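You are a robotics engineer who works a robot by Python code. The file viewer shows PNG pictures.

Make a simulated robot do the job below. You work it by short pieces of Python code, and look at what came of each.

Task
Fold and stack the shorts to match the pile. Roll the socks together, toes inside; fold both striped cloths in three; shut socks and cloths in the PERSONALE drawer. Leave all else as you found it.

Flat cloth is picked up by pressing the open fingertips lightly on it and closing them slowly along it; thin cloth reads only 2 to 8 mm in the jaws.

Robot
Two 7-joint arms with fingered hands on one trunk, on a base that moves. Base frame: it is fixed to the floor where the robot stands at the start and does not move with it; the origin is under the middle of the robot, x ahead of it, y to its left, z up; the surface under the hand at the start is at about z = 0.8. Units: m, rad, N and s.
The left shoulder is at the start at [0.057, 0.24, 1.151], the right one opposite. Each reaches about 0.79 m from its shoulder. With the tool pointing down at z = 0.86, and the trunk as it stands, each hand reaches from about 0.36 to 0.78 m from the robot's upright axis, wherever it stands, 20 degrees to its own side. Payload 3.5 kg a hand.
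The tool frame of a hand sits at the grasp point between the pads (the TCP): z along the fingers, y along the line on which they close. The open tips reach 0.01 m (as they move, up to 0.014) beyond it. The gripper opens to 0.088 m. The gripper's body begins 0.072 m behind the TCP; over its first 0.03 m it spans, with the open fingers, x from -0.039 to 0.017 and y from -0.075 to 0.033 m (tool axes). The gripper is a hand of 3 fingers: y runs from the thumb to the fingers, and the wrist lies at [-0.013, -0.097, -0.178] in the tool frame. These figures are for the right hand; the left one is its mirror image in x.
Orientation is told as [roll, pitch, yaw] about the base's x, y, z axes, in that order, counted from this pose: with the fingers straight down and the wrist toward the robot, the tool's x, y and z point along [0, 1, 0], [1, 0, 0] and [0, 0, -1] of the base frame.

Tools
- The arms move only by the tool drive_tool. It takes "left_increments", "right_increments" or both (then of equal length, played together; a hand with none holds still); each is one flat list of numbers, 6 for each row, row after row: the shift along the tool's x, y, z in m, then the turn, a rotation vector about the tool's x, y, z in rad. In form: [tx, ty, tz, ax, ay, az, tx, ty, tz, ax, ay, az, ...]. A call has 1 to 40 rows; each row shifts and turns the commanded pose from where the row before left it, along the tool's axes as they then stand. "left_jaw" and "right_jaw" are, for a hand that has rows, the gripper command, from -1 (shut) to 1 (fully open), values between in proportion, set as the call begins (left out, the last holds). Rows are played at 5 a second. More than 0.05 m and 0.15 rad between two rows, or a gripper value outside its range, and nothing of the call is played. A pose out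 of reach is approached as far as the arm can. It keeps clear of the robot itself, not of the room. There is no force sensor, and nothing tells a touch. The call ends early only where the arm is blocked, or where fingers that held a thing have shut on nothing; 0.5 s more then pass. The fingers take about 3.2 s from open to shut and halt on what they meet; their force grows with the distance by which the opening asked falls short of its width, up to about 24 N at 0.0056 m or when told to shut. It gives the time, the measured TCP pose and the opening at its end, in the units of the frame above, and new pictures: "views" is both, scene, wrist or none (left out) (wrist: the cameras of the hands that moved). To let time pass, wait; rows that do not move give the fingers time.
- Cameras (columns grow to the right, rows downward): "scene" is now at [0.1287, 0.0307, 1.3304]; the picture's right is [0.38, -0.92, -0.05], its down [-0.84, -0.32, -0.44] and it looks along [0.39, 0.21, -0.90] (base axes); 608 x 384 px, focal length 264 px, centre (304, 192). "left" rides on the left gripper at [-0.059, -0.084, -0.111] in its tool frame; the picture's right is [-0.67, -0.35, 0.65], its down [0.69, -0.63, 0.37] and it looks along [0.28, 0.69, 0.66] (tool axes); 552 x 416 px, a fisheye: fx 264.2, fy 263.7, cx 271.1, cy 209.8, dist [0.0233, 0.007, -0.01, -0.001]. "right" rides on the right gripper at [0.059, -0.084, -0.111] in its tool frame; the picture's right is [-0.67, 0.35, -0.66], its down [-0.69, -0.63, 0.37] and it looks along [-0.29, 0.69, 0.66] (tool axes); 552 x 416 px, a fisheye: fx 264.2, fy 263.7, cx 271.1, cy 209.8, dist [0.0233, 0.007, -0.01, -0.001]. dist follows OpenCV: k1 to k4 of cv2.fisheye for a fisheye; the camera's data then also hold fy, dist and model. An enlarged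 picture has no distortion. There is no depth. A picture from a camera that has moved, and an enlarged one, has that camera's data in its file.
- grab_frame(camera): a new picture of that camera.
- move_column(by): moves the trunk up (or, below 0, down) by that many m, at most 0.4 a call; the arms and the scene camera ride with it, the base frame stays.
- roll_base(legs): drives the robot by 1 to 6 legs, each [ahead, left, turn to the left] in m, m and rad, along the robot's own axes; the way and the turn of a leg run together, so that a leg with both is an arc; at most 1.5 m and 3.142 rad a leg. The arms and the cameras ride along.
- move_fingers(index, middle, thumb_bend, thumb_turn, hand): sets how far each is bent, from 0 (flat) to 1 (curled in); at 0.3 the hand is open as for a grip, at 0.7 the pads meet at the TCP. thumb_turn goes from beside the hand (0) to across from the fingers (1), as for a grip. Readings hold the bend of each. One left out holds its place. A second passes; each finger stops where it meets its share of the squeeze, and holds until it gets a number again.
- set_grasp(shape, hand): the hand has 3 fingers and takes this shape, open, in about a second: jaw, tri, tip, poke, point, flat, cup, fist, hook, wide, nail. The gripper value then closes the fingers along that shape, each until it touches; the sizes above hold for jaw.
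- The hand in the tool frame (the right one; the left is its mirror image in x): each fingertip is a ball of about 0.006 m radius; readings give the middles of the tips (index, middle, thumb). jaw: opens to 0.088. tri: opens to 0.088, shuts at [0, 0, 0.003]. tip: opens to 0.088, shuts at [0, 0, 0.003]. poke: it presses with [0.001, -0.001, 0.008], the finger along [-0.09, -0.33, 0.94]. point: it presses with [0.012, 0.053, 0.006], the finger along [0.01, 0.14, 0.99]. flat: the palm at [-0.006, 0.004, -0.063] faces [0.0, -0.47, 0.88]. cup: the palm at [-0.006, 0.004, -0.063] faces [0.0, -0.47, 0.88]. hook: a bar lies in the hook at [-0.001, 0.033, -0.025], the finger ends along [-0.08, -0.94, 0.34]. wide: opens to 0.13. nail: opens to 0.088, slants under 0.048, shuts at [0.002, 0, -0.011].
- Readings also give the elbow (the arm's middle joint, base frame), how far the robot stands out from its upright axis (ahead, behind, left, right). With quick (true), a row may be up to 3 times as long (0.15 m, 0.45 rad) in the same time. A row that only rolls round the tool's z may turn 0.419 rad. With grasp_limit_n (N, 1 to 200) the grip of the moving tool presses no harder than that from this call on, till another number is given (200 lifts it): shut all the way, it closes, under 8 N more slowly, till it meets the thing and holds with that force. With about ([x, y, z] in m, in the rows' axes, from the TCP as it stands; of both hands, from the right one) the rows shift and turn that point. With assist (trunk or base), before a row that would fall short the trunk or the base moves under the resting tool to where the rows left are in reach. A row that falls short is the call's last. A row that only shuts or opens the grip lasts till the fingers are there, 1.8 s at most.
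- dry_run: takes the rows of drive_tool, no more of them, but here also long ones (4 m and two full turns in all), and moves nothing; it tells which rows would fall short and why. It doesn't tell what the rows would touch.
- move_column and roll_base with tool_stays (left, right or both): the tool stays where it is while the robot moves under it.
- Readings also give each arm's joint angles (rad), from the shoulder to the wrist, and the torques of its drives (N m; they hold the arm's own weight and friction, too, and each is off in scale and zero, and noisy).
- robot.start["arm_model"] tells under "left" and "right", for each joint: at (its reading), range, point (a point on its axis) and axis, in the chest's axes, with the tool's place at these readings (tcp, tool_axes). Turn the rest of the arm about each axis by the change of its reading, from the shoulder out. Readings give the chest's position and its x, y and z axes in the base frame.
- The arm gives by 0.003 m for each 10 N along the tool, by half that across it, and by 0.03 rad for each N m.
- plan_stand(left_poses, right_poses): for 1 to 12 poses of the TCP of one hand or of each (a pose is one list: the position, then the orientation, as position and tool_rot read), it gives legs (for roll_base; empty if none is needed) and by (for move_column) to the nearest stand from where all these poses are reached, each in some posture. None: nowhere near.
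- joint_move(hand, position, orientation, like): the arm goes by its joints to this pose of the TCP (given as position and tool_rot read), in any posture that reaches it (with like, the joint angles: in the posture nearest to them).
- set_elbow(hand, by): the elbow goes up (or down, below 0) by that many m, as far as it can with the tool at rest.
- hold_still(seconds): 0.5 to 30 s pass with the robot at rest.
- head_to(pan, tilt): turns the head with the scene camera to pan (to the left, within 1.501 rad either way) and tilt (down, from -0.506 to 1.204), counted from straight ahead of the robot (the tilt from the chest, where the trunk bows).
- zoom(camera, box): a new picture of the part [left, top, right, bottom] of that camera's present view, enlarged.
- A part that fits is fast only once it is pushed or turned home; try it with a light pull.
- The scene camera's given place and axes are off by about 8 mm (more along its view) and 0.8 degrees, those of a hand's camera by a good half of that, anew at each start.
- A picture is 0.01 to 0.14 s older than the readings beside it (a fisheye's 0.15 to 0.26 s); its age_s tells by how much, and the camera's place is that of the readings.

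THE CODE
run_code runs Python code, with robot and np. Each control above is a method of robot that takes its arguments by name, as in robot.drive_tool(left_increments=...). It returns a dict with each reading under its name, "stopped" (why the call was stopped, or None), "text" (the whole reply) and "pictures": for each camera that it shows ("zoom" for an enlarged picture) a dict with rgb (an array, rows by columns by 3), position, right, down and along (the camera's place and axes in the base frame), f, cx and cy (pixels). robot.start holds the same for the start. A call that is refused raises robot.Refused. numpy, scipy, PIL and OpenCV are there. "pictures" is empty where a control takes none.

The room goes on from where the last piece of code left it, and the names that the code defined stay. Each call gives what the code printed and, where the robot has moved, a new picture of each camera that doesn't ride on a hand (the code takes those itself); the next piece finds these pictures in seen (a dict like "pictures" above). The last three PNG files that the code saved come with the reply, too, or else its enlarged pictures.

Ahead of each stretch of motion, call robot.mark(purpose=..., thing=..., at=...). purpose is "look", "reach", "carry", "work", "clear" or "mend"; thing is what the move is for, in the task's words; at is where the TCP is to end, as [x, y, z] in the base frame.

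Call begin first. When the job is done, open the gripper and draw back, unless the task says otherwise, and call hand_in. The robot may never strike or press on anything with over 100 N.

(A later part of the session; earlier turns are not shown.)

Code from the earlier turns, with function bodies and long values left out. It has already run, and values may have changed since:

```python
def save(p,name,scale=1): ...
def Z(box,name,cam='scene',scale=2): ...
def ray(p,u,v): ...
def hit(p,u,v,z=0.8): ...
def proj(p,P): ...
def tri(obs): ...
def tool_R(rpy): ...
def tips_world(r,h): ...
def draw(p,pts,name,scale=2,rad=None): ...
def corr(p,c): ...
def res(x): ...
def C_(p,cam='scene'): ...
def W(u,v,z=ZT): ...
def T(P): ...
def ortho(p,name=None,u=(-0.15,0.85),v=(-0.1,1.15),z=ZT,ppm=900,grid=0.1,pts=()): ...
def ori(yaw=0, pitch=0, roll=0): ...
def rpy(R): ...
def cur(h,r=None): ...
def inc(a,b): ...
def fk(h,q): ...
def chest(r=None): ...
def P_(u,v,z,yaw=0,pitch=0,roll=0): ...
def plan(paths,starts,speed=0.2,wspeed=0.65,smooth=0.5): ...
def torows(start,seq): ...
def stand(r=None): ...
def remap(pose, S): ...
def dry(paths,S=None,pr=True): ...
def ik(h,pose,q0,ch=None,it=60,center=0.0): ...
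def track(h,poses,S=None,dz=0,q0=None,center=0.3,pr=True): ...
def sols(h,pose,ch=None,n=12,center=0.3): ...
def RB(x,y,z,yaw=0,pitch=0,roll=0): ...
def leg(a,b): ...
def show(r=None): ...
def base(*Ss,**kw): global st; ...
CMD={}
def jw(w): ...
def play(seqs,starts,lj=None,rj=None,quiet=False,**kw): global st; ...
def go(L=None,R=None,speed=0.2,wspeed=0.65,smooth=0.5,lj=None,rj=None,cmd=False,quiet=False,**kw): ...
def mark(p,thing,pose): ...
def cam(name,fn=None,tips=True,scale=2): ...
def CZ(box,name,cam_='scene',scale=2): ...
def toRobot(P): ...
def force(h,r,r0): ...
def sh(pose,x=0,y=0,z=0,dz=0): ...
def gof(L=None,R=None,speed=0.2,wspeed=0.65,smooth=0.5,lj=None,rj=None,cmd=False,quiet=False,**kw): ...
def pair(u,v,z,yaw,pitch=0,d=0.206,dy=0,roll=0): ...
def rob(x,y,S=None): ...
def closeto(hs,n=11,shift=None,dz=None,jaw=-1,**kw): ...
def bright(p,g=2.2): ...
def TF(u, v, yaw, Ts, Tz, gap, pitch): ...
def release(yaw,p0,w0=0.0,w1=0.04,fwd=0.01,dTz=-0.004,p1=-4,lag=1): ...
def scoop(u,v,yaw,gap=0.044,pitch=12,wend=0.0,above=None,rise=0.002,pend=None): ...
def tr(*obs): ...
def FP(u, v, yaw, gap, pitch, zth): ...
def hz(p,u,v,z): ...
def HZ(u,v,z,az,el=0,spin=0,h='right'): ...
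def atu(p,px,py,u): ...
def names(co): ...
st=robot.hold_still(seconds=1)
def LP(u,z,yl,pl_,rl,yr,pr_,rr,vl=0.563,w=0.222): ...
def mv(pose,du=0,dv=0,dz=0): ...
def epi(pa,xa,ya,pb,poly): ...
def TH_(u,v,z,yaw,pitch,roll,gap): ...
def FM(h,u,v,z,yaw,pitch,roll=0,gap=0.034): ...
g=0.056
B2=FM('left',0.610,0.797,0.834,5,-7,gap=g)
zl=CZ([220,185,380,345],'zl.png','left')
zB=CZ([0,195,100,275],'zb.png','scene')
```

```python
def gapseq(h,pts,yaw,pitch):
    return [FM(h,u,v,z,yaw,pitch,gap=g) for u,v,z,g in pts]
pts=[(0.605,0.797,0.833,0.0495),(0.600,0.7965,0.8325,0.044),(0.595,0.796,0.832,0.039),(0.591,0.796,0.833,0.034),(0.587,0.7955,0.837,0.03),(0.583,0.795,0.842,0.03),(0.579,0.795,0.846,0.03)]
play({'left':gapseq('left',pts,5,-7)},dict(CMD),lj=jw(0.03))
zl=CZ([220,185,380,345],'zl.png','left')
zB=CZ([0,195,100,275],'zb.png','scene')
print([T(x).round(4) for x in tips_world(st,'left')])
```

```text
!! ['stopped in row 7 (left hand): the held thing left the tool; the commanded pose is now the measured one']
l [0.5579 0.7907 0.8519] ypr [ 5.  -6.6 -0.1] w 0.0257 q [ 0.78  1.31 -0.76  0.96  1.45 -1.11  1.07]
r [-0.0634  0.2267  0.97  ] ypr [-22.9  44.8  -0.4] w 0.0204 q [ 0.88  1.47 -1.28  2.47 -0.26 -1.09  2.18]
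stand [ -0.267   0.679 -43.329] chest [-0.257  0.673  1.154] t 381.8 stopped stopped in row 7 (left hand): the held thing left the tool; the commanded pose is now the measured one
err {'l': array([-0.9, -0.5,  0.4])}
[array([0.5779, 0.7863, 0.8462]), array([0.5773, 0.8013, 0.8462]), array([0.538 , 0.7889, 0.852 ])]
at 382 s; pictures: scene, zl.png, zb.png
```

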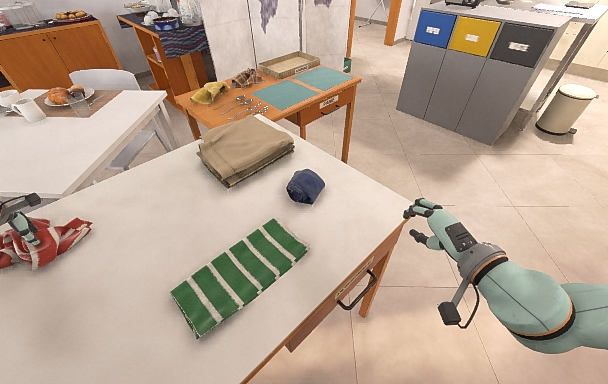

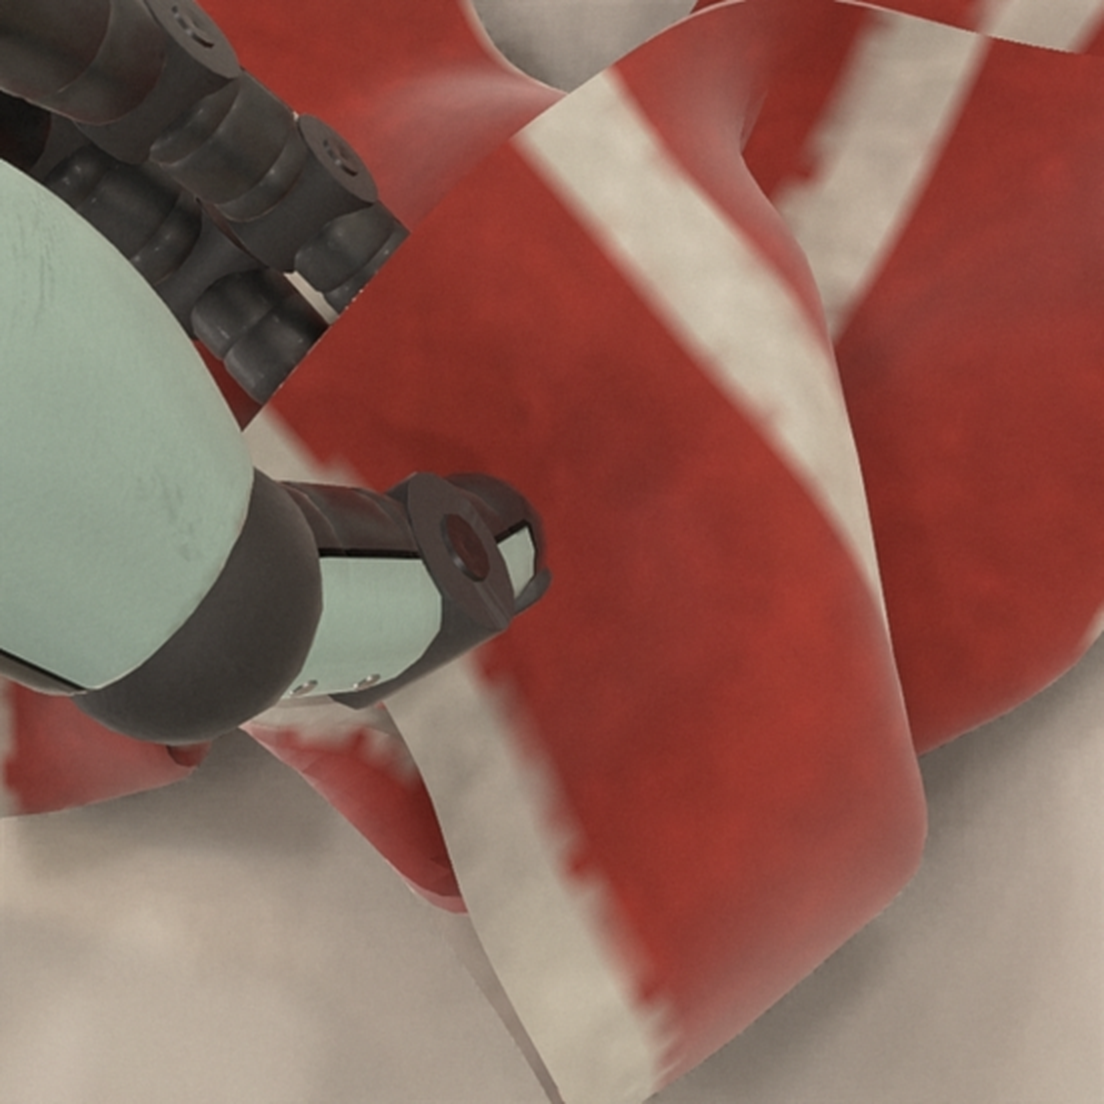

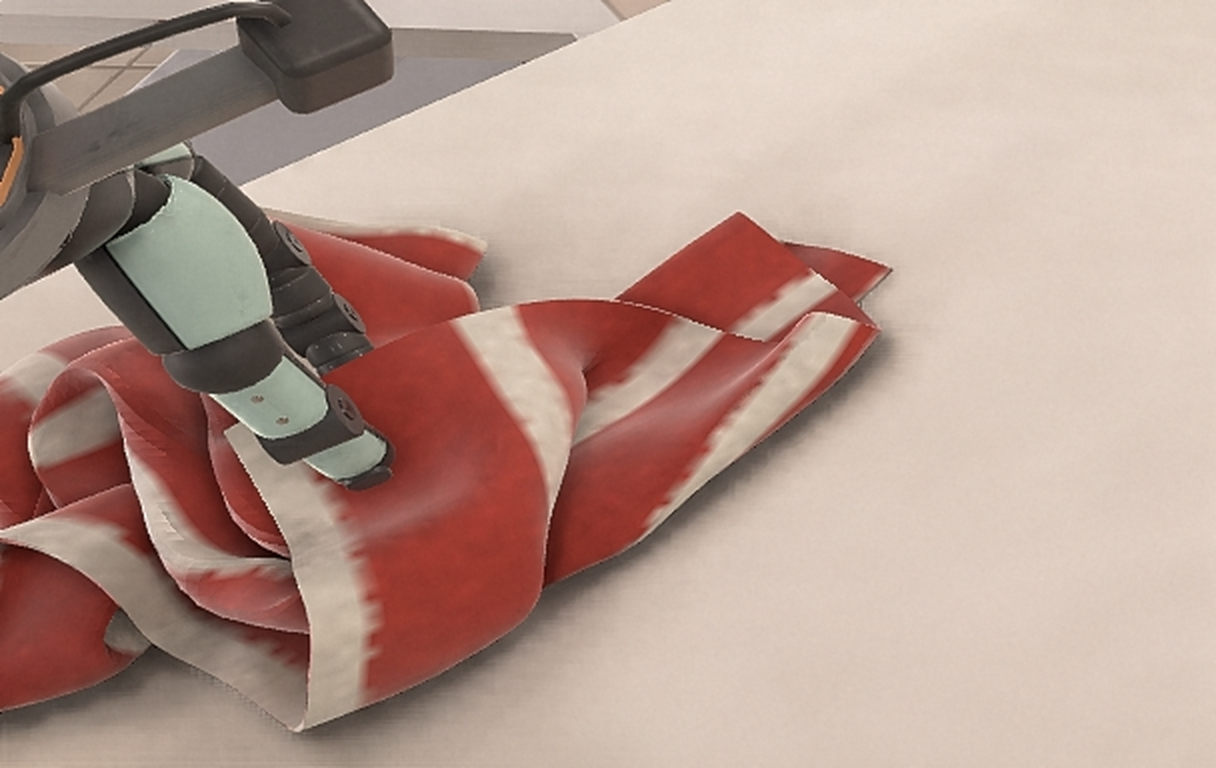

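```python
B3=FM('left',0.571,0.7955,0.859,5,-15,gap=0.028)
gof([B3],None,speed=0.03,smooth=0.3)
zl=CZ([220,185,380,345],'zl.png','left')
zB=CZ([0,195,100,275],'zb.png','scene')
print([T(x).round(4) for x in tips_world(st,'left')])
```

```text
l [0.5528 0.7911 0.8673] ypr [  4.9 -14.8  -0.1] w 0.0276 q [ 0.88  1.26 -0.73  0.78  1.62 -1.31  0.94]
r [-0.0632  0.2266  0.9699] ypr [-22.9  44.8  -0.4] w 0.0204 q [ 0.88  1.47 -1.28  2.47 -0.26 -1.09  2.18]
stand [ -0.267   0.679 -43.329] chest [-0.257  0.673  1.154] t 383.0 stopped None
err {'l': array([ 0.1, -0.8,  0.2])}
[array([0.5729, 0.7875, 0.8593]), array([0.5712, 0.8015, 0.8588]), array([0.5311, 0.7899, 0.8695])]
at 383 s; pictures: scene, zl.png, zb.png
```

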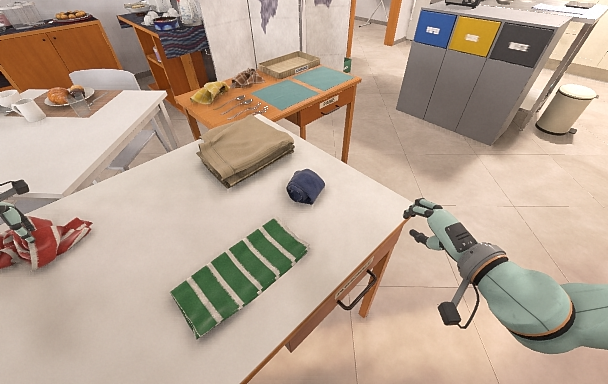

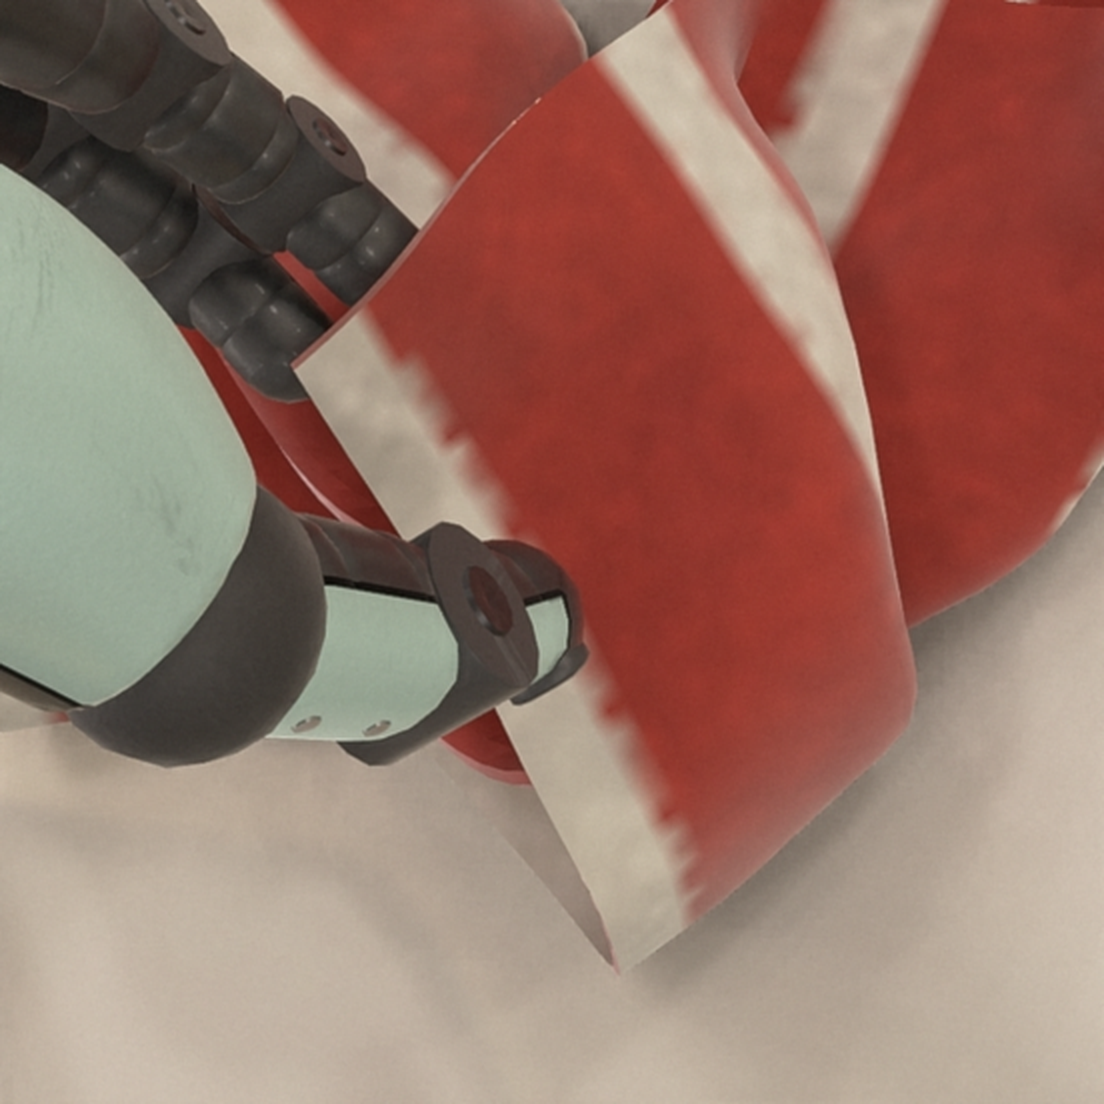

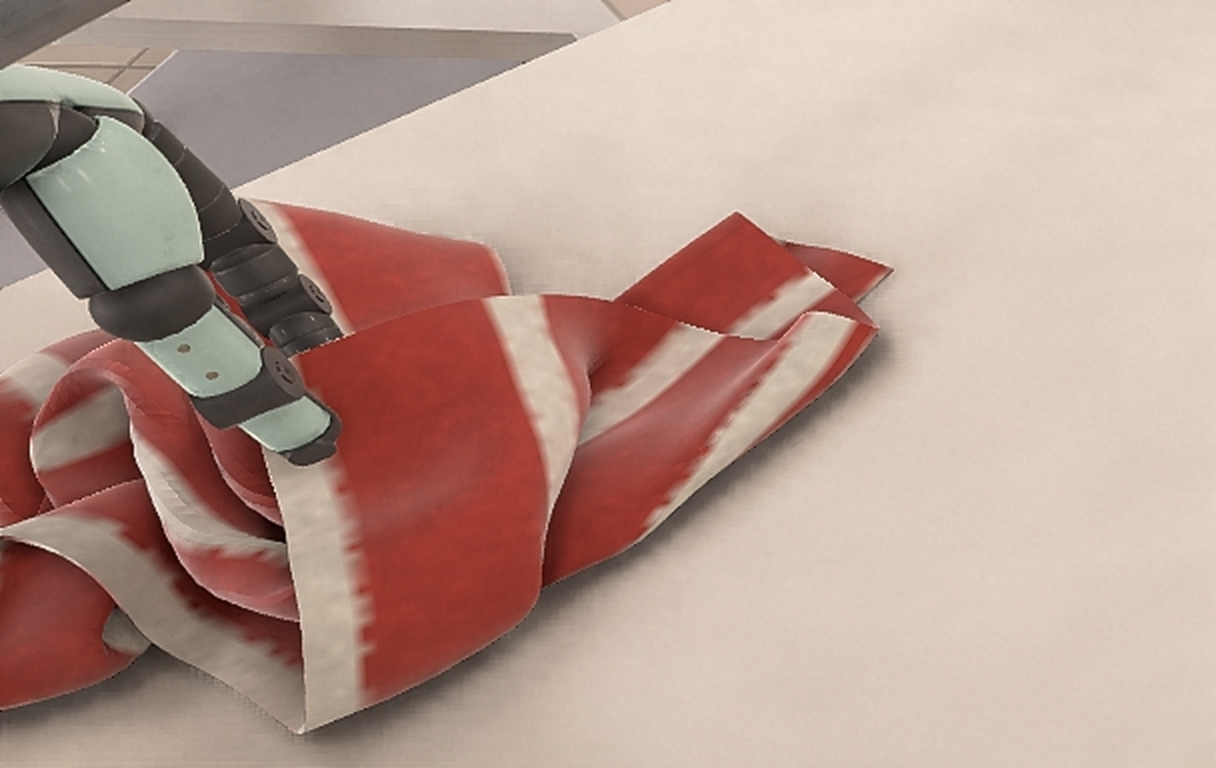

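```python
B4=FM('left',0.563,0.791,0.855,5,-15,gap=0.028)
gof([B4],None,speed=0.025,smooth=0.2,cmd=True,quiet=True)
seqs={'left':[sh(CMD['left'],y=min(0.008,0.0018*i),z=min(0.003,0.001*i)) for i in range(1,8)]}
play(seqs,dict(CMD),lj=-1,grasp_limit_n=12)
zl=CZ([220,185,380,345],'zl.png','left')
zB=CZ([0,195,100,275],'zb.png','scene')
```

```text
l [0.5518 0.787  0.8577] ypr [  4.9 -14.8  -0.2] w 0.0 q [ 0.88  1.24 -0.73  0.78  1.61 -1.29  0.94]
r [-0.0633  0.2264  0.9699] ypr [-22.9  44.8  -0.4] w 0.0204 q [ 0.88  1.47 -1.28  2.47 -0.26 -1.09  2.18]
stand [ -0.267   0.679 -43.329] chest [-0.257  0.673  1.154] t 386.0 stopped None
err {'l': array([ 0.2, -1. , -0.4])}
at 386 s; pictures: scene, zl.png, zb.png
```

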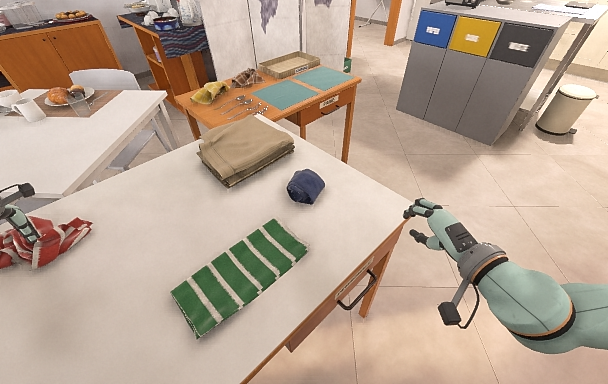

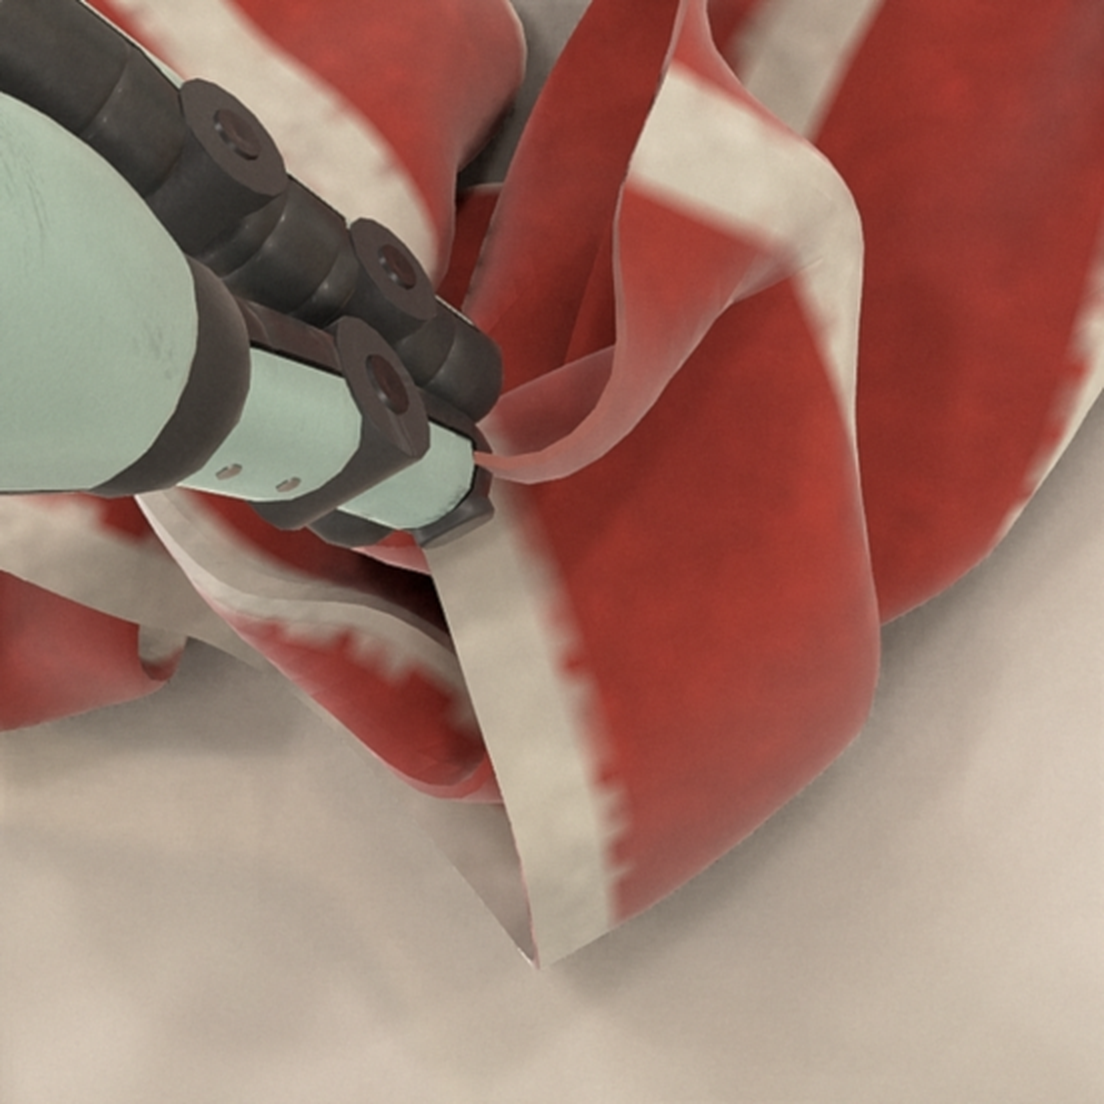

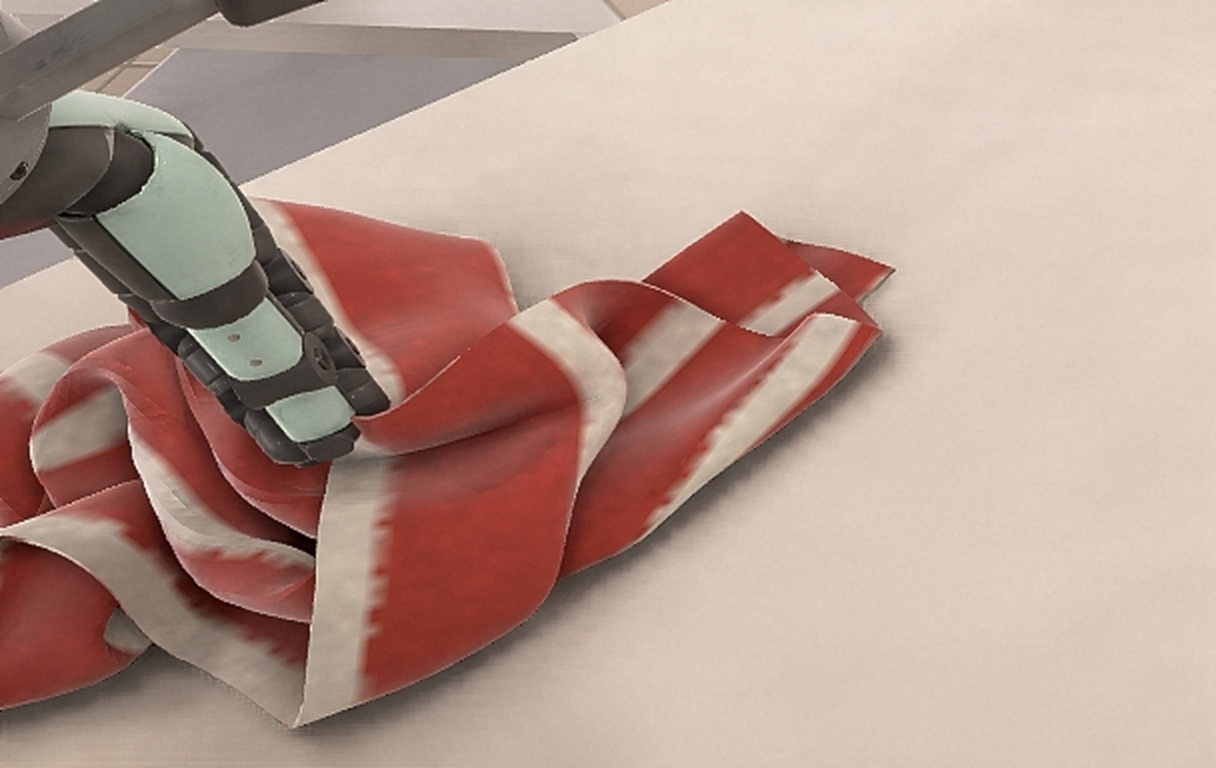

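```python
C1=P_(0.535,0.785,0.94,0,2)
mark('carry','red striped cloth',P_(0.25,0.80,1.31))
gof([C1],None,speed=0.1,cmd=True)
zl=CZ([220,185,380,345],'zl.png','left')
zB=CZ([0,150,140,275],'zb.png','scene')
```

```text
l [0.5347 0.7848 0.9395] ypr [ 0.   1.8 -0.2] w 0.0 q [ 0.68  1.58 -0.69  1.38  1.4  -1.1   1.26]
r [-0.0632  0.2267  0.9699] ypr [-22.9  44.8  -0.4] w 0.0204 q [ 0.88  1.47 -1.28  2.47 -0.26 -1.09  2.18]
stand [ -0.267   0.679 -43.329] chest [-0.257  0.673  1.154] t 388.3 stopped None
err {'l': array([-0.3, -0.2, -0.5])}
at 388 s; pictures: scene, zl.png, zb.png
```

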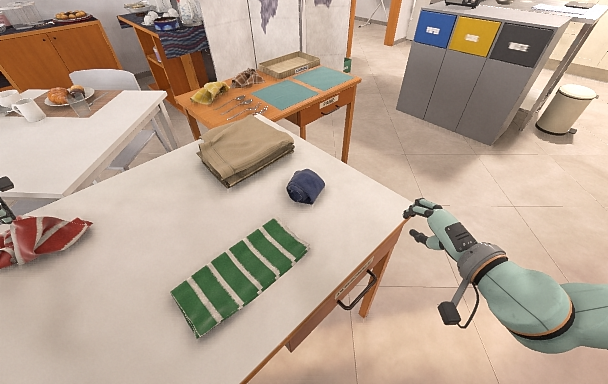

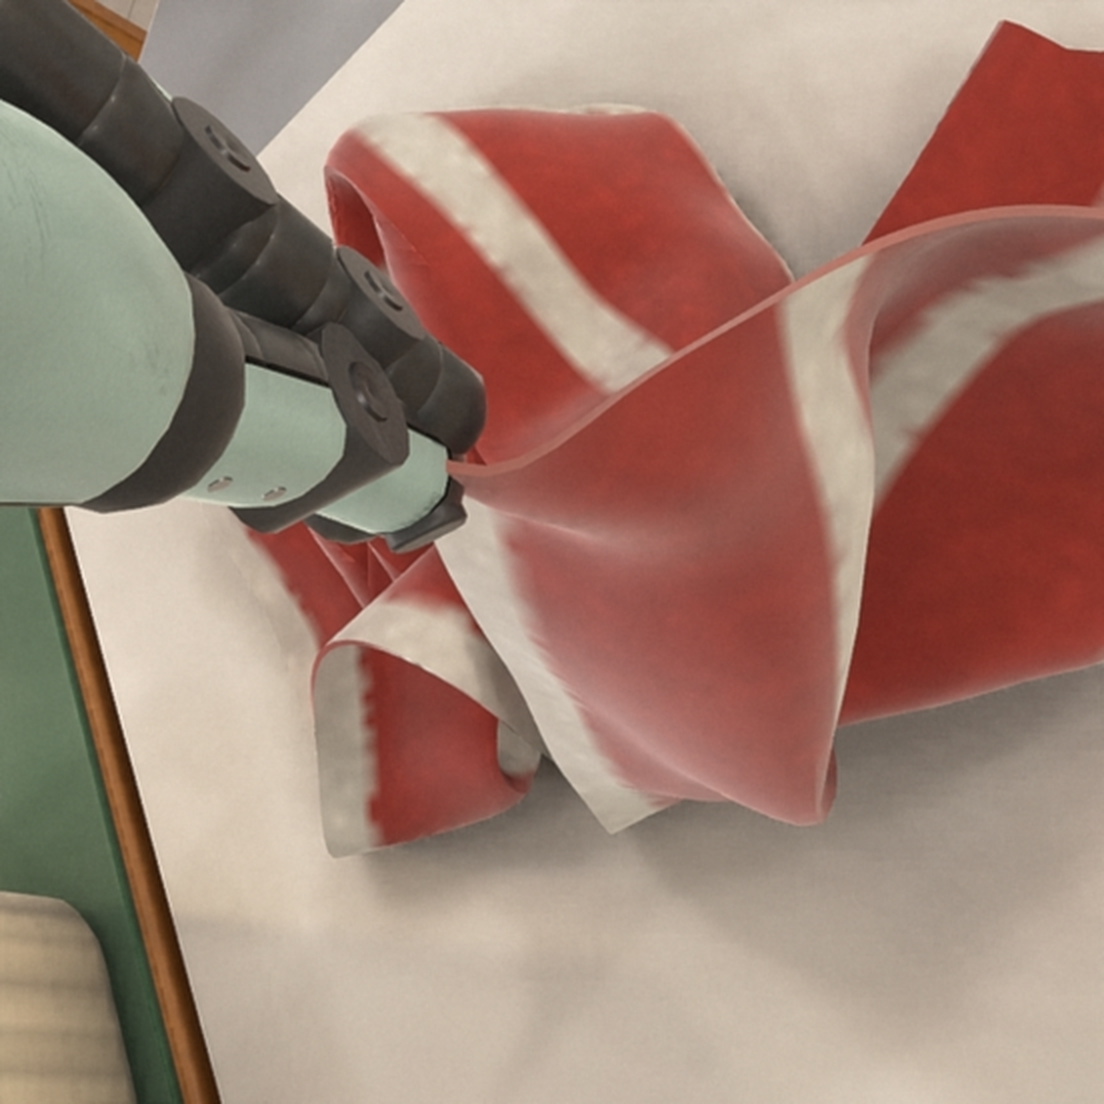

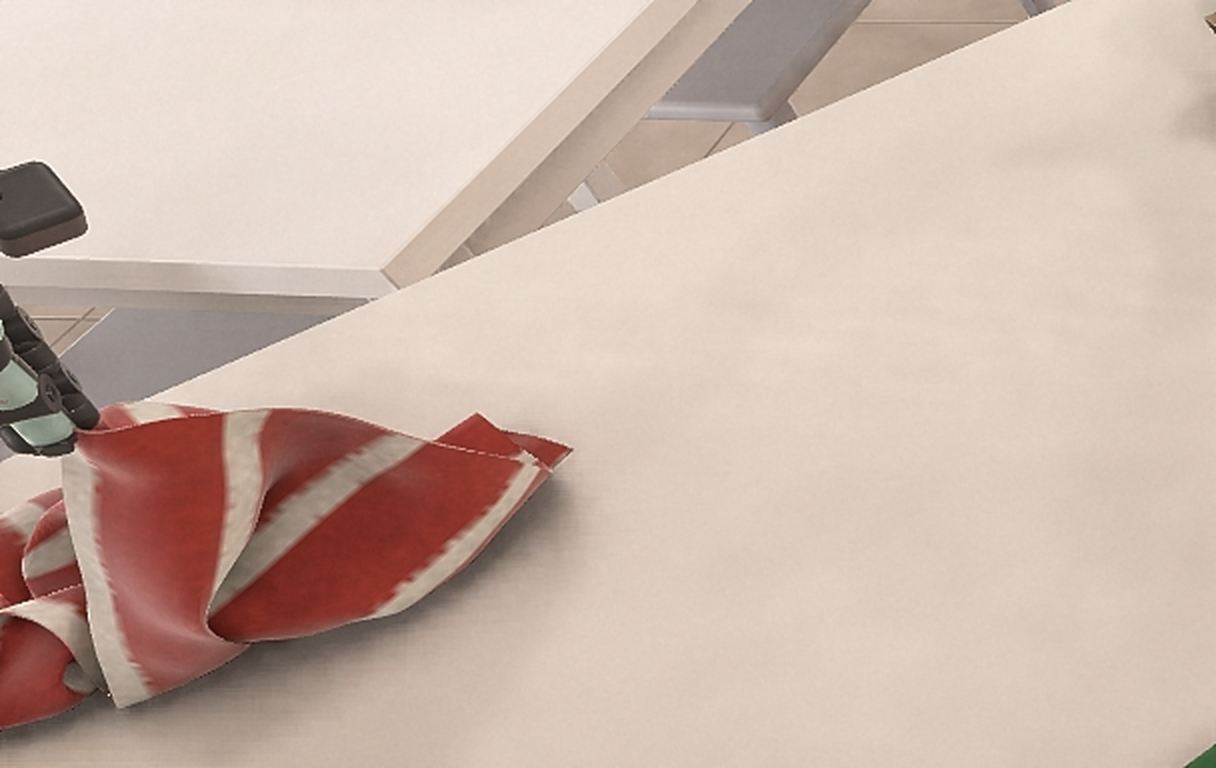

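```python
def tk(h,poses,S,q0):
    q=np.array(q0); cp,cR=chest(); ch=(cp,cR); out=[]
    poses=[remap(p,S) for p in poses]; a=poses[0]
    for i in range(5): q,e,er,pts=ik(h,a,q,ch,center=0.3)
    for p in poses:
        for m in plan({h:[p]},{h:a},speed=0.4,wspeed=1.5,smooth=0.01)[h]: q,e,er,pts=ik(h,m,q,ch,it=20,center=0.3)
        q,e,er,pts=ik(h,p,q,ch,center=0.3); a=p; out.append((q.round(2),round(e,3),round(er,3)))
    return out
print(np.round([j['range'] for j in robot.start['arm_model']['left']['joints']],2) if 'joints' in robot.start['arm_model']['left'] else robot.start['arm_model']['left'])
q0=[0.78,1.0,-1.01,2.08,0.4,-1.25,1.68]
for su in (-0.39,-0.43,-0.47):
    S=(su,0.785,0)
    for pt,yw in ((15,-10),(30,-10),(45,-10)):
        o=tk('left',[P_(0.15,0.92,0.95,0,30),P_(0.1,0.92,1.2,yw,50),P_(-0.015,0.92,1.18,yw,pt)],S,q0); print(su,pt,o[-1])
    for pt,yw in ((40,-10),(40,-30)):
        o=tk('left',[P_(0.15,0.92,0.95,0,30),P_(-0.005,0.92,0.81,yw,pt)],S,q0); print('  grip',su,pt,yw,o[-1])
```

```text
{'at': [0.34994, 1.04563, -0.06877, 2.19859, 1.35979, -1.78128, 1.21667], 'range': [[-1.15192, 2.96706], [-0.40143, 2.56563], [-2.56563, 2.56563], [0.03491, 2.51327], [-2.86234, 2.86234], [-2.86234, 2.86234], [-3.00197, 3.00197]], 'point': [[0.0363, 0.1718, 0.001], [0.0432, 0.2388, 0.0023], [0.066, 0.3159, -0.039], [0.1469, 0.4916, -0.1275], [0.2259, 0.4533, -0.0888], [0.3468, 0.3345, 0.0063], [0.3857, 0.3346, -0.0325]], 'axis': [[0.001, -0.955, -0.2965], [0.9384, -0.1015, 0.3303], [-0.2532, -0.8526, 0.4572], [0.1702, -0.5044, -0.8465], [-0.622, 0.6113, -0.4894], [-0.9274, -0.3021, -0.2207], [-0.7073, -0.0009, 0.7069]], 'slides': [False, False, False, False, False, False, False], 'tcp': [0.4675, 0.3219, -0.1562], 'tool_axes': [[-0.0019, 1.0, -0.0006], [0.9902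, 0.0019, 0.1395], [0.1395, -0.0004, -0.9902]]}
-0.39 15 (array([ 2.04,  1.42, -1.13,  2.51,  1.91, -1.71,  1.99]), np.float64(0.0), 0.0)
-0.39 30 (array([ 1.85,  1.44, -0.97,  2.51,  1.65, -1.82,  2.18]), np.float64(0.062), 0.189)
-0.39 45 (array([ 1.44,  1.37, -0.69,  2.51,  1.37, -2.09,  2.31]), np.float64(0.122), 0.376)
  grip -0.39 40 -10 (array([-0.17,  0.47, -0.62,  2.21, -0.62, -0.73,  1.22]), np.float64(0.0), 0.0)
  grip -0.39 40 -30 (array([-0.1 ,  0.69, -0.55,  2.18, -0.21, -0.35,  0.83]), np.float64(0.0), 0.0)
-0.43 15 (array([ 1.95,  1.38, -1.13,  2.39,  1.82, -1.67,  1.89]), np.float64(0.0), 0.0)
-0.43 30 (array([ 1.76,  1.38, -0.98,  2.51,  1.52, -1.77,  2.07]), np.float64(0.021), 0.063)
-0.43 45 (array([ 1.3 ,  1.21, -0.63,  2.51,  1.22, -2.06,  2.1 ]), np.float64(0.07), 0.21)
  grip -0.43 40 -10 (array([-0.06,  0.44, -0.58,  2.12, -0.5 , -0.73,  1.16]), np.float64(0.0), 0.0)
  grip -0.43 40 -30 (array([ 0.02,  0.68, -0.55,  2.08, -0.09, -0.36,  0.79]), np.float64(0.0), 0.0)
-0.47 15 (array([ 1.88,  1.32, -1.12,  2.27,  1.74, -1.64,  1.78]), np.float64(0.0), 0.0)
-0.47 30 (array([ 1.67,  1.33, -0.95,  2.45,  1.42, -1.7 ,  1.94]), np.float64(0.0), 0.0)
-0.47 45 (array([ 1.16,  1.04, -0.52,  2.51,  1.09, -1.99,  1.84]), np.float64(0.019), 0.056)
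  grip -0.47 40 -10 (array([ 0.05,  0.42, -0.54,  2.03, -0.42, -0.72,  1.13]), np.float64(0.0), 0.0)
  grip -0.47 40 -30 (array([ 0.14,  0.67, -0.55,  1.98,  0.  , -0.35,  0.75]), np.float64(0.0), 0.0)
at 388 s; pictures: none, as the robot has not moved
```

```python
path=[P_(0.50,0.78,1.08,-6,18),P_(0.43,0.78,1.24,-15,36),P_(0.35,0.79,1.33,-22,48)]
q=track('left',path)
for S in [(-0.30,0.71,-30),(-0.35,0.75,-15),(-0.39,0.785,0)]:
    print(S,tk('left',[path[-1]],S,q))
gof(path,None,speed=0.2,cmd=True,smooth=0.7)
pl=cam('left','l.png')
```

```text
l [ 0.61  1.99 -0.64  1.75  1.29 -0.92  1.45] err 0.000 0.000 elbow [0.18 0.81 1.27] wrist [0.44 0.69 1.22]
l [ 1.45  2.28 -1.11  2.05  1.28 -0.91  1.33] err 0.000 0.000 elbow [0.09 0.83 1.28] wrist [0.33 0.69 1.33]
l [ 1.83  2.45 -1.12  2.21  1.45 -0.96  1.13] err 0.000 0.000 elbow [0.04 0.85 1.24] wrist [0.24 0.7  1.38]
(-0.3, 0.71, -30) [(array([ 0.9 ,  1.67, -0.05,  1.98,  1.28, -1.25,  1.23]), np.float64(0.0), 0.0)]
(-0.35, 0.75, -15) [(array([ 1.5 ,  1.01, -0.53,  1.57,  1.03, -1.24,  1.03]), np.float64(0.0), 0.0)]
(-0.39, 0.785, 0) [(array([ 1.78,  0.42, -0.56,  0.9 ,  0.88, -0.91,  0.65]), np.float64(0.0), 0.0)]
l [0.3496 0.7893 1.3297] ypr [-22.   48.1  -0. ] w 0.0 q [ 1.61  2.52 -1.    2.21  1.44 -0.81  1.16]
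r [-0.0635  0.2264  0.9698] ypr [-22.9  44.8  -0.4] w 0.0204 q [ 0.88  1.47 -1.28  2.46 -0.26 -1.09  2.18]
stand [ -0.267   0.679 -43.329] chest [-0.259  0.673  1.155] t 392.1 stopped None
err {'l': array([-0.4, -0.7, -0.3])}
at 392 s; pictures: scene, l.png
```

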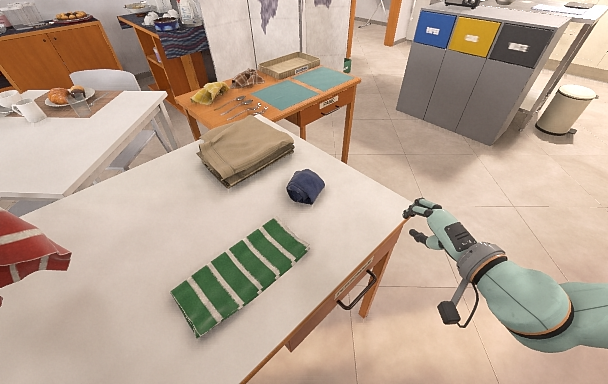

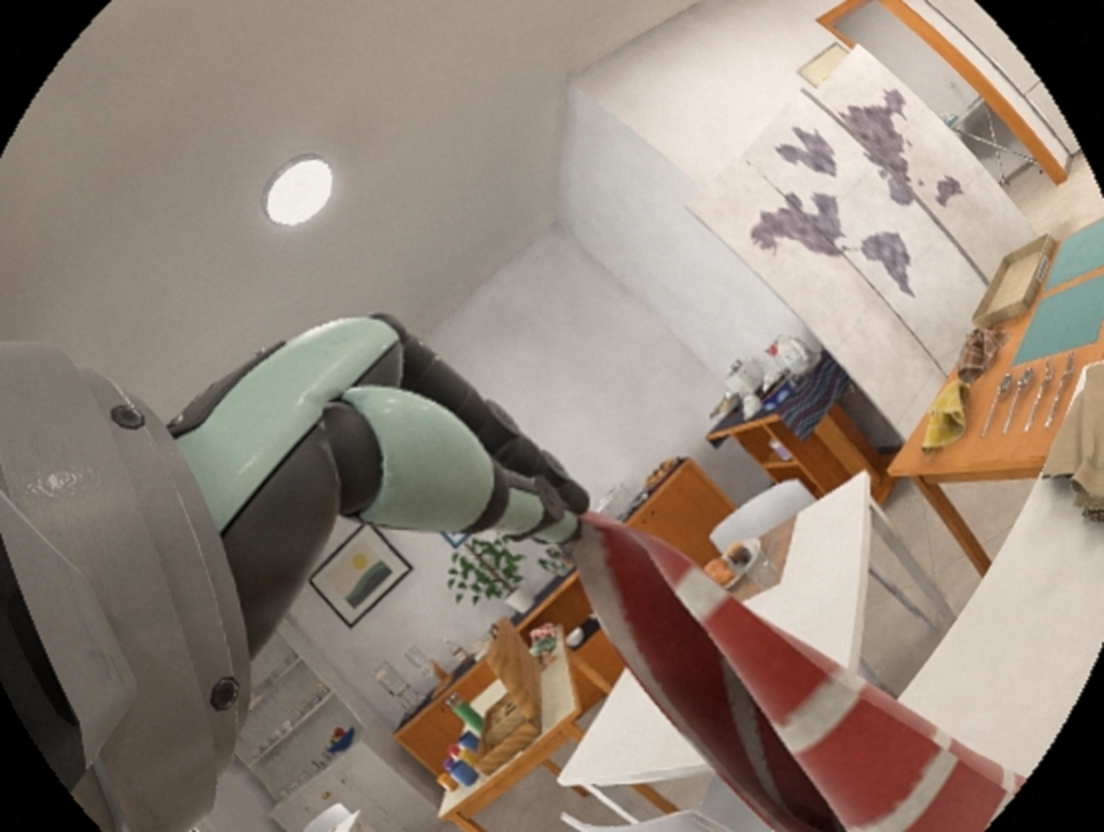

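```python
mark('carry','red striped cloth',cur('left'))
base((-0.39,0.785,0),tool_stays='left')
print(st['text'][:300] if st['stopped'] else '')
ps=cam('scene','s.png'); pr_=cam('right','r.png')
```

```text
l [0.3498 0.7927 1.3292] ypr [-21.6  48.   -0.1] w 0.0 q [ 1.89  0.57 -0.96  0.95  1.03 -0.78  0.86]
r [0.0699 0.5966 0.9696] ypr [20.5 44.8 -0.3] w 0.0204 q [ 0.88  1.47 -1.28  2.47 -0.26 -1.09  2.19]
stand [-0.388  0.788  0.502] chest [-0.377  0.786  1.155] t 399.4 stopped None
at 400 s; pictures: scene, s.png, r.png
```

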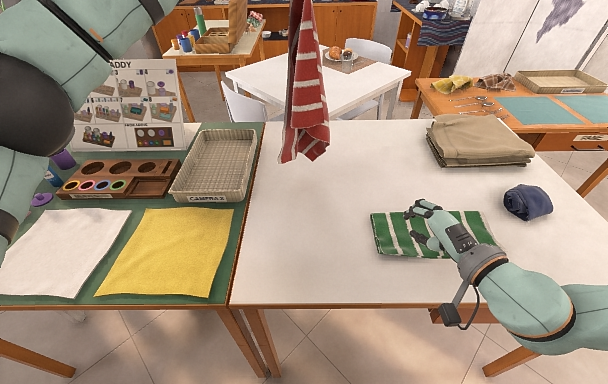

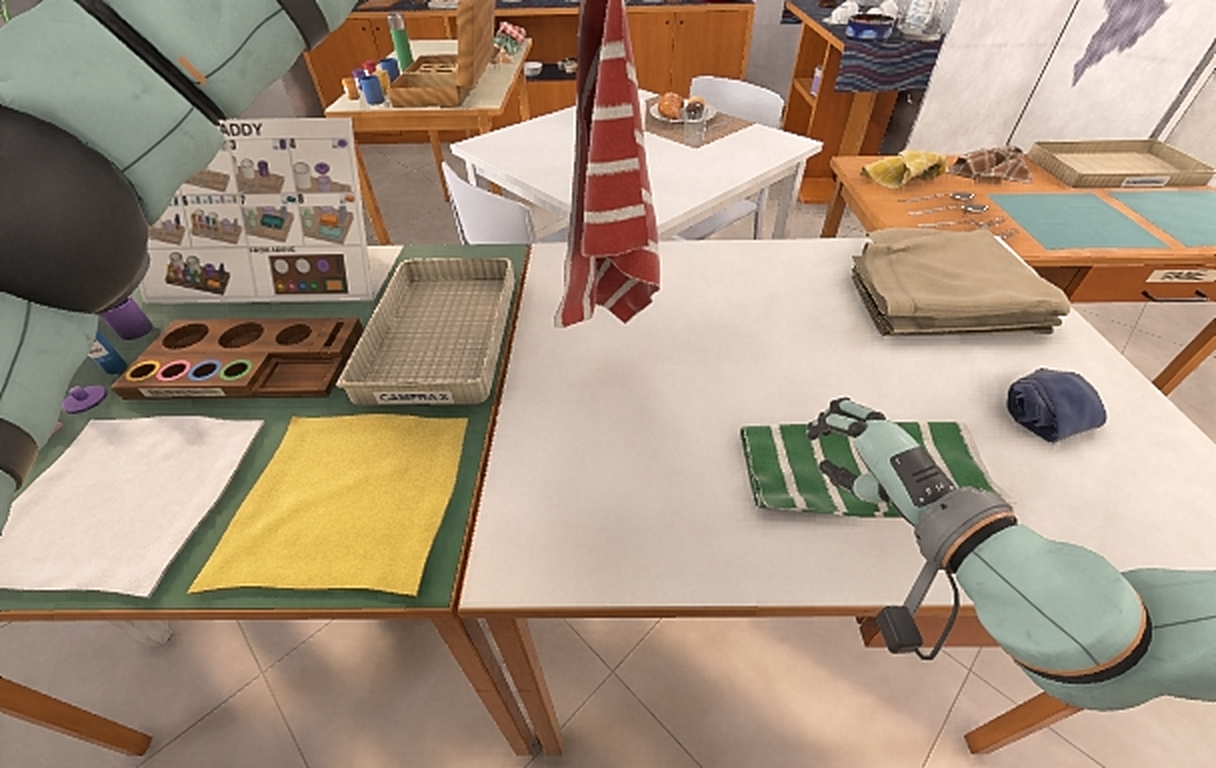

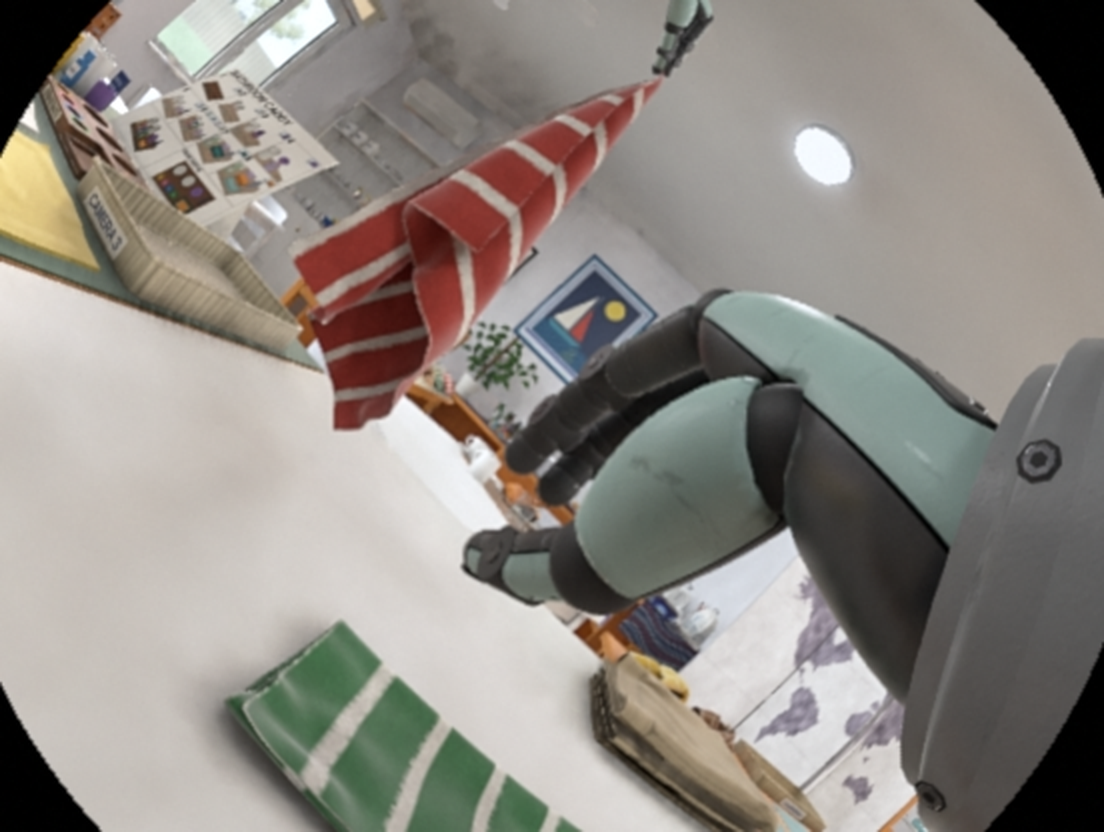

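```python
zr=CZ([185,60,305,180],'zr.png','right')
zs=CZ([262,70,362,170],'zs.png','scene')
```

```text
at 400 s; pictures: zr.png, zs.png
```

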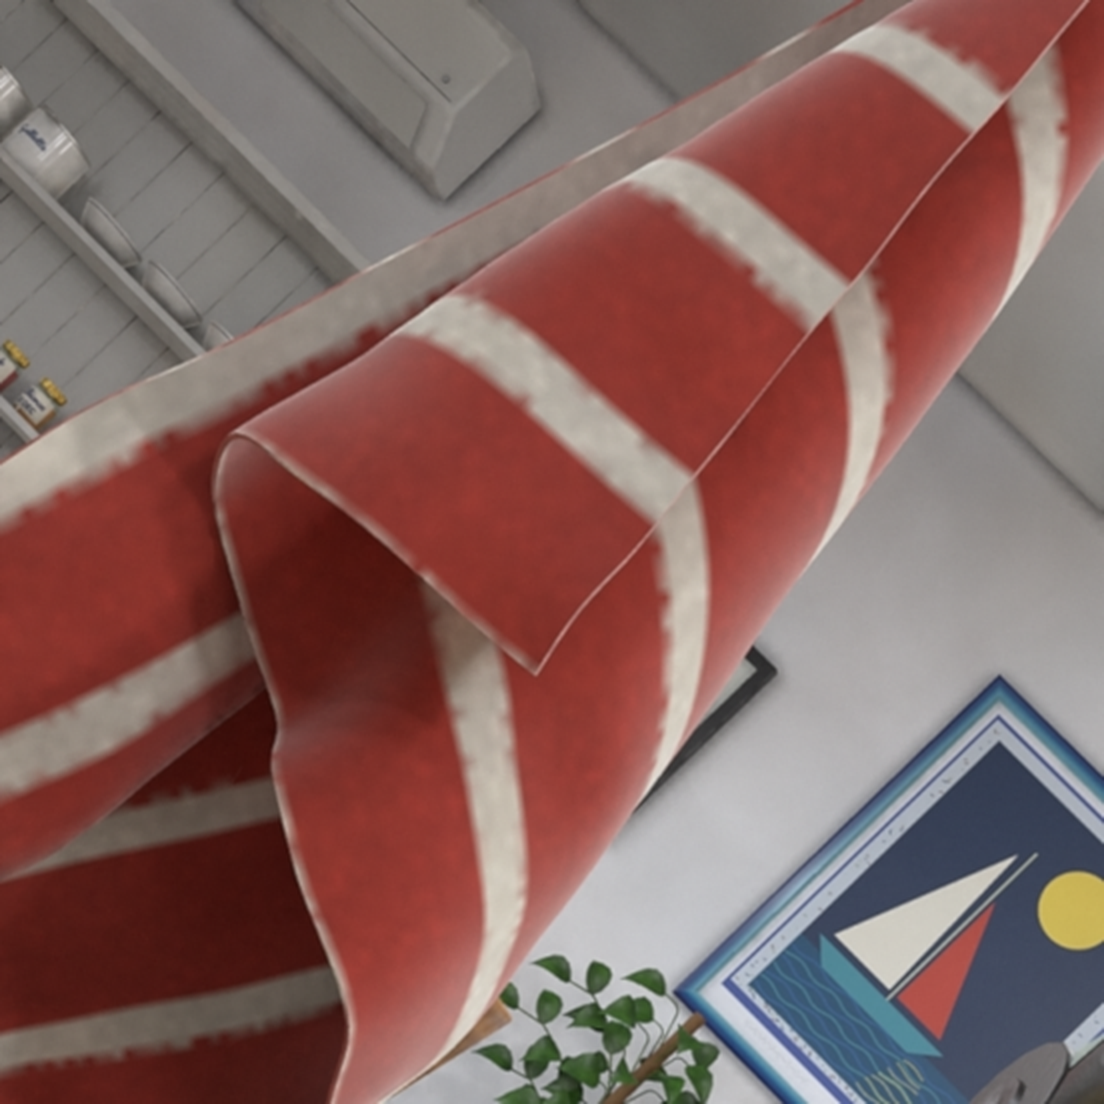

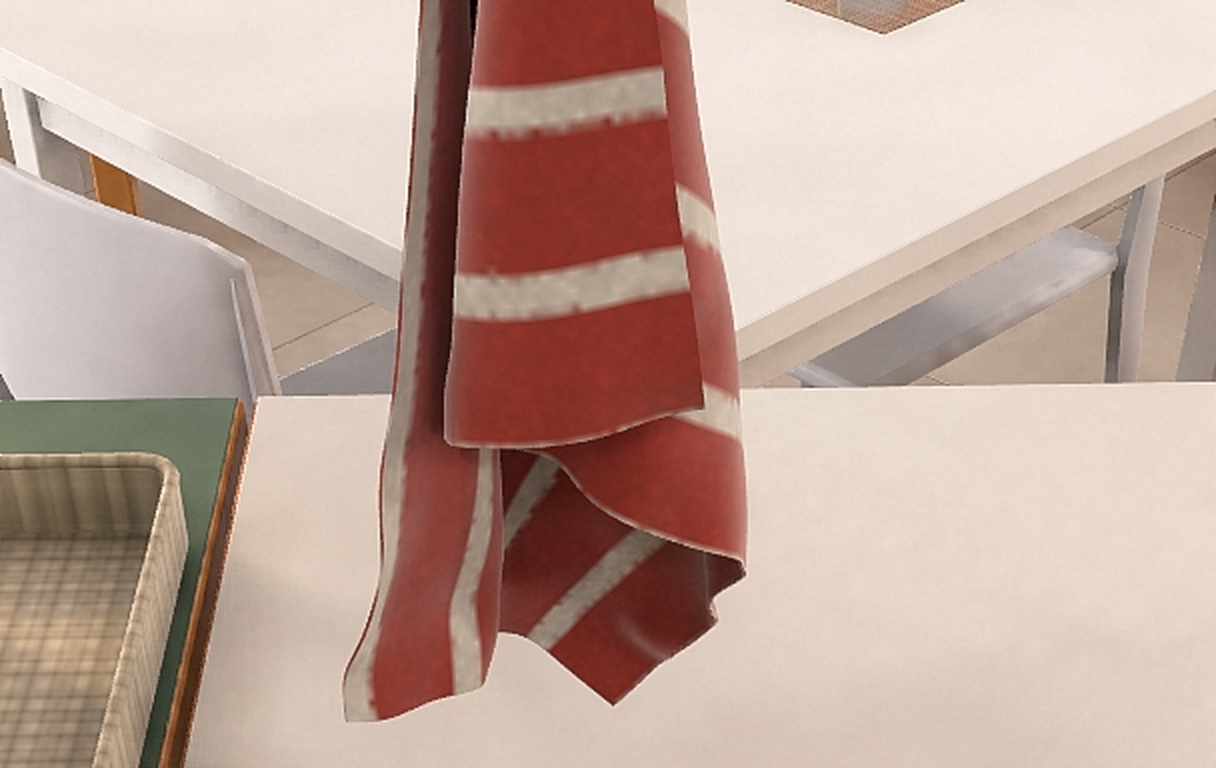

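```python
print('D',tr((zr,537,673),(zs,703,407)))
print('edge stripe',tr((zr,656,525),(zs,690,290)),tr((zr,695,476),(zs,683,245)),tr((zr,812,332),(zs,668,115)))
print('bend',tr((zr,235,432),(zs,452,443)))
# pleat behind: stripe end at silhouette, and long edge
for x,y in [(700,385),(735,415),(742,560),(640,530),(570,470)]:
    print((x,y),[(u,atu(zs,x,y,u).round(3)[1:],(np.array(proj(zr,W(*atu(zs,x,y,u))))*2).round()) for u in (0.33,0.35,0.37,0.39)])
```

```text
D (array([0.303, 0.746, 1.049]), array([0.0007, 0.0007]))
edge stripe (array([0.304, 0.751, 1.085]), array([0.0006, 0.0006])) (array([0.306, 0.754, 1.098]), array([0.0006, 0.0006])) (array([0.308, 0.759, 1.134]), array([0.0007, 0.0007]))
bend (array([0.301, 0.821, 1.04 ]), array([0.0013, 0.0013]))
(700, 385) [(0.33, array([0.746, 1.041]), array([527., 751.])), (0.35, array([0.745, 1.029]), array([505., 826.])), (0.37, array([0.743, 1.018]), array([491., 895.])), (0.39, array([0.742, 1.007]), array([475., 955.]))]
(735, 415) [(0.33, array([0.735, 1.03 ]), array([526., 827.])), (0.35, array([0.733, 1.019]), array([510., 899.])), (0.37, array([0.731, 1.007]), array([493., 968.])), (0.39, array([0.73 , 0.995]), array([ 473., 1028.]))]
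(742, 560) [(0.33, array([0.73 , 0.977]), array([ 354., 1027.])), (0.35, array([0.728, 0.963]), array([ 336., 1100.])), (0.37, array([0.726, 0.95 ]), array([ 323., 1164.])), (0.39, array([0.724, 0.936]), array([ 307., 1225.]))]
(640, 530) [(0.33, array([0.764, 0.989]), array([282., 868.])), (0.35, array([0.763, 0.976]), array([267., 941.])), (0.37, array([0.762, 0.963]), array([ 254., 1008.])), (0.39, array([0.762, 0.949]), array([ 235., 1069.]))]
(570, 470) [(0.33, array([0.787, 1.011]), array([282., 714.])), (0.35, array([0.787, 0.999]), array([267., 787.])), (0.37, array([0.787, 0.987]), array([254., 854.])), (0.39, array([0.787, 0.975]), array([242., 915.]))]
at 400 s; pictures: none, as the robot has not moved
```

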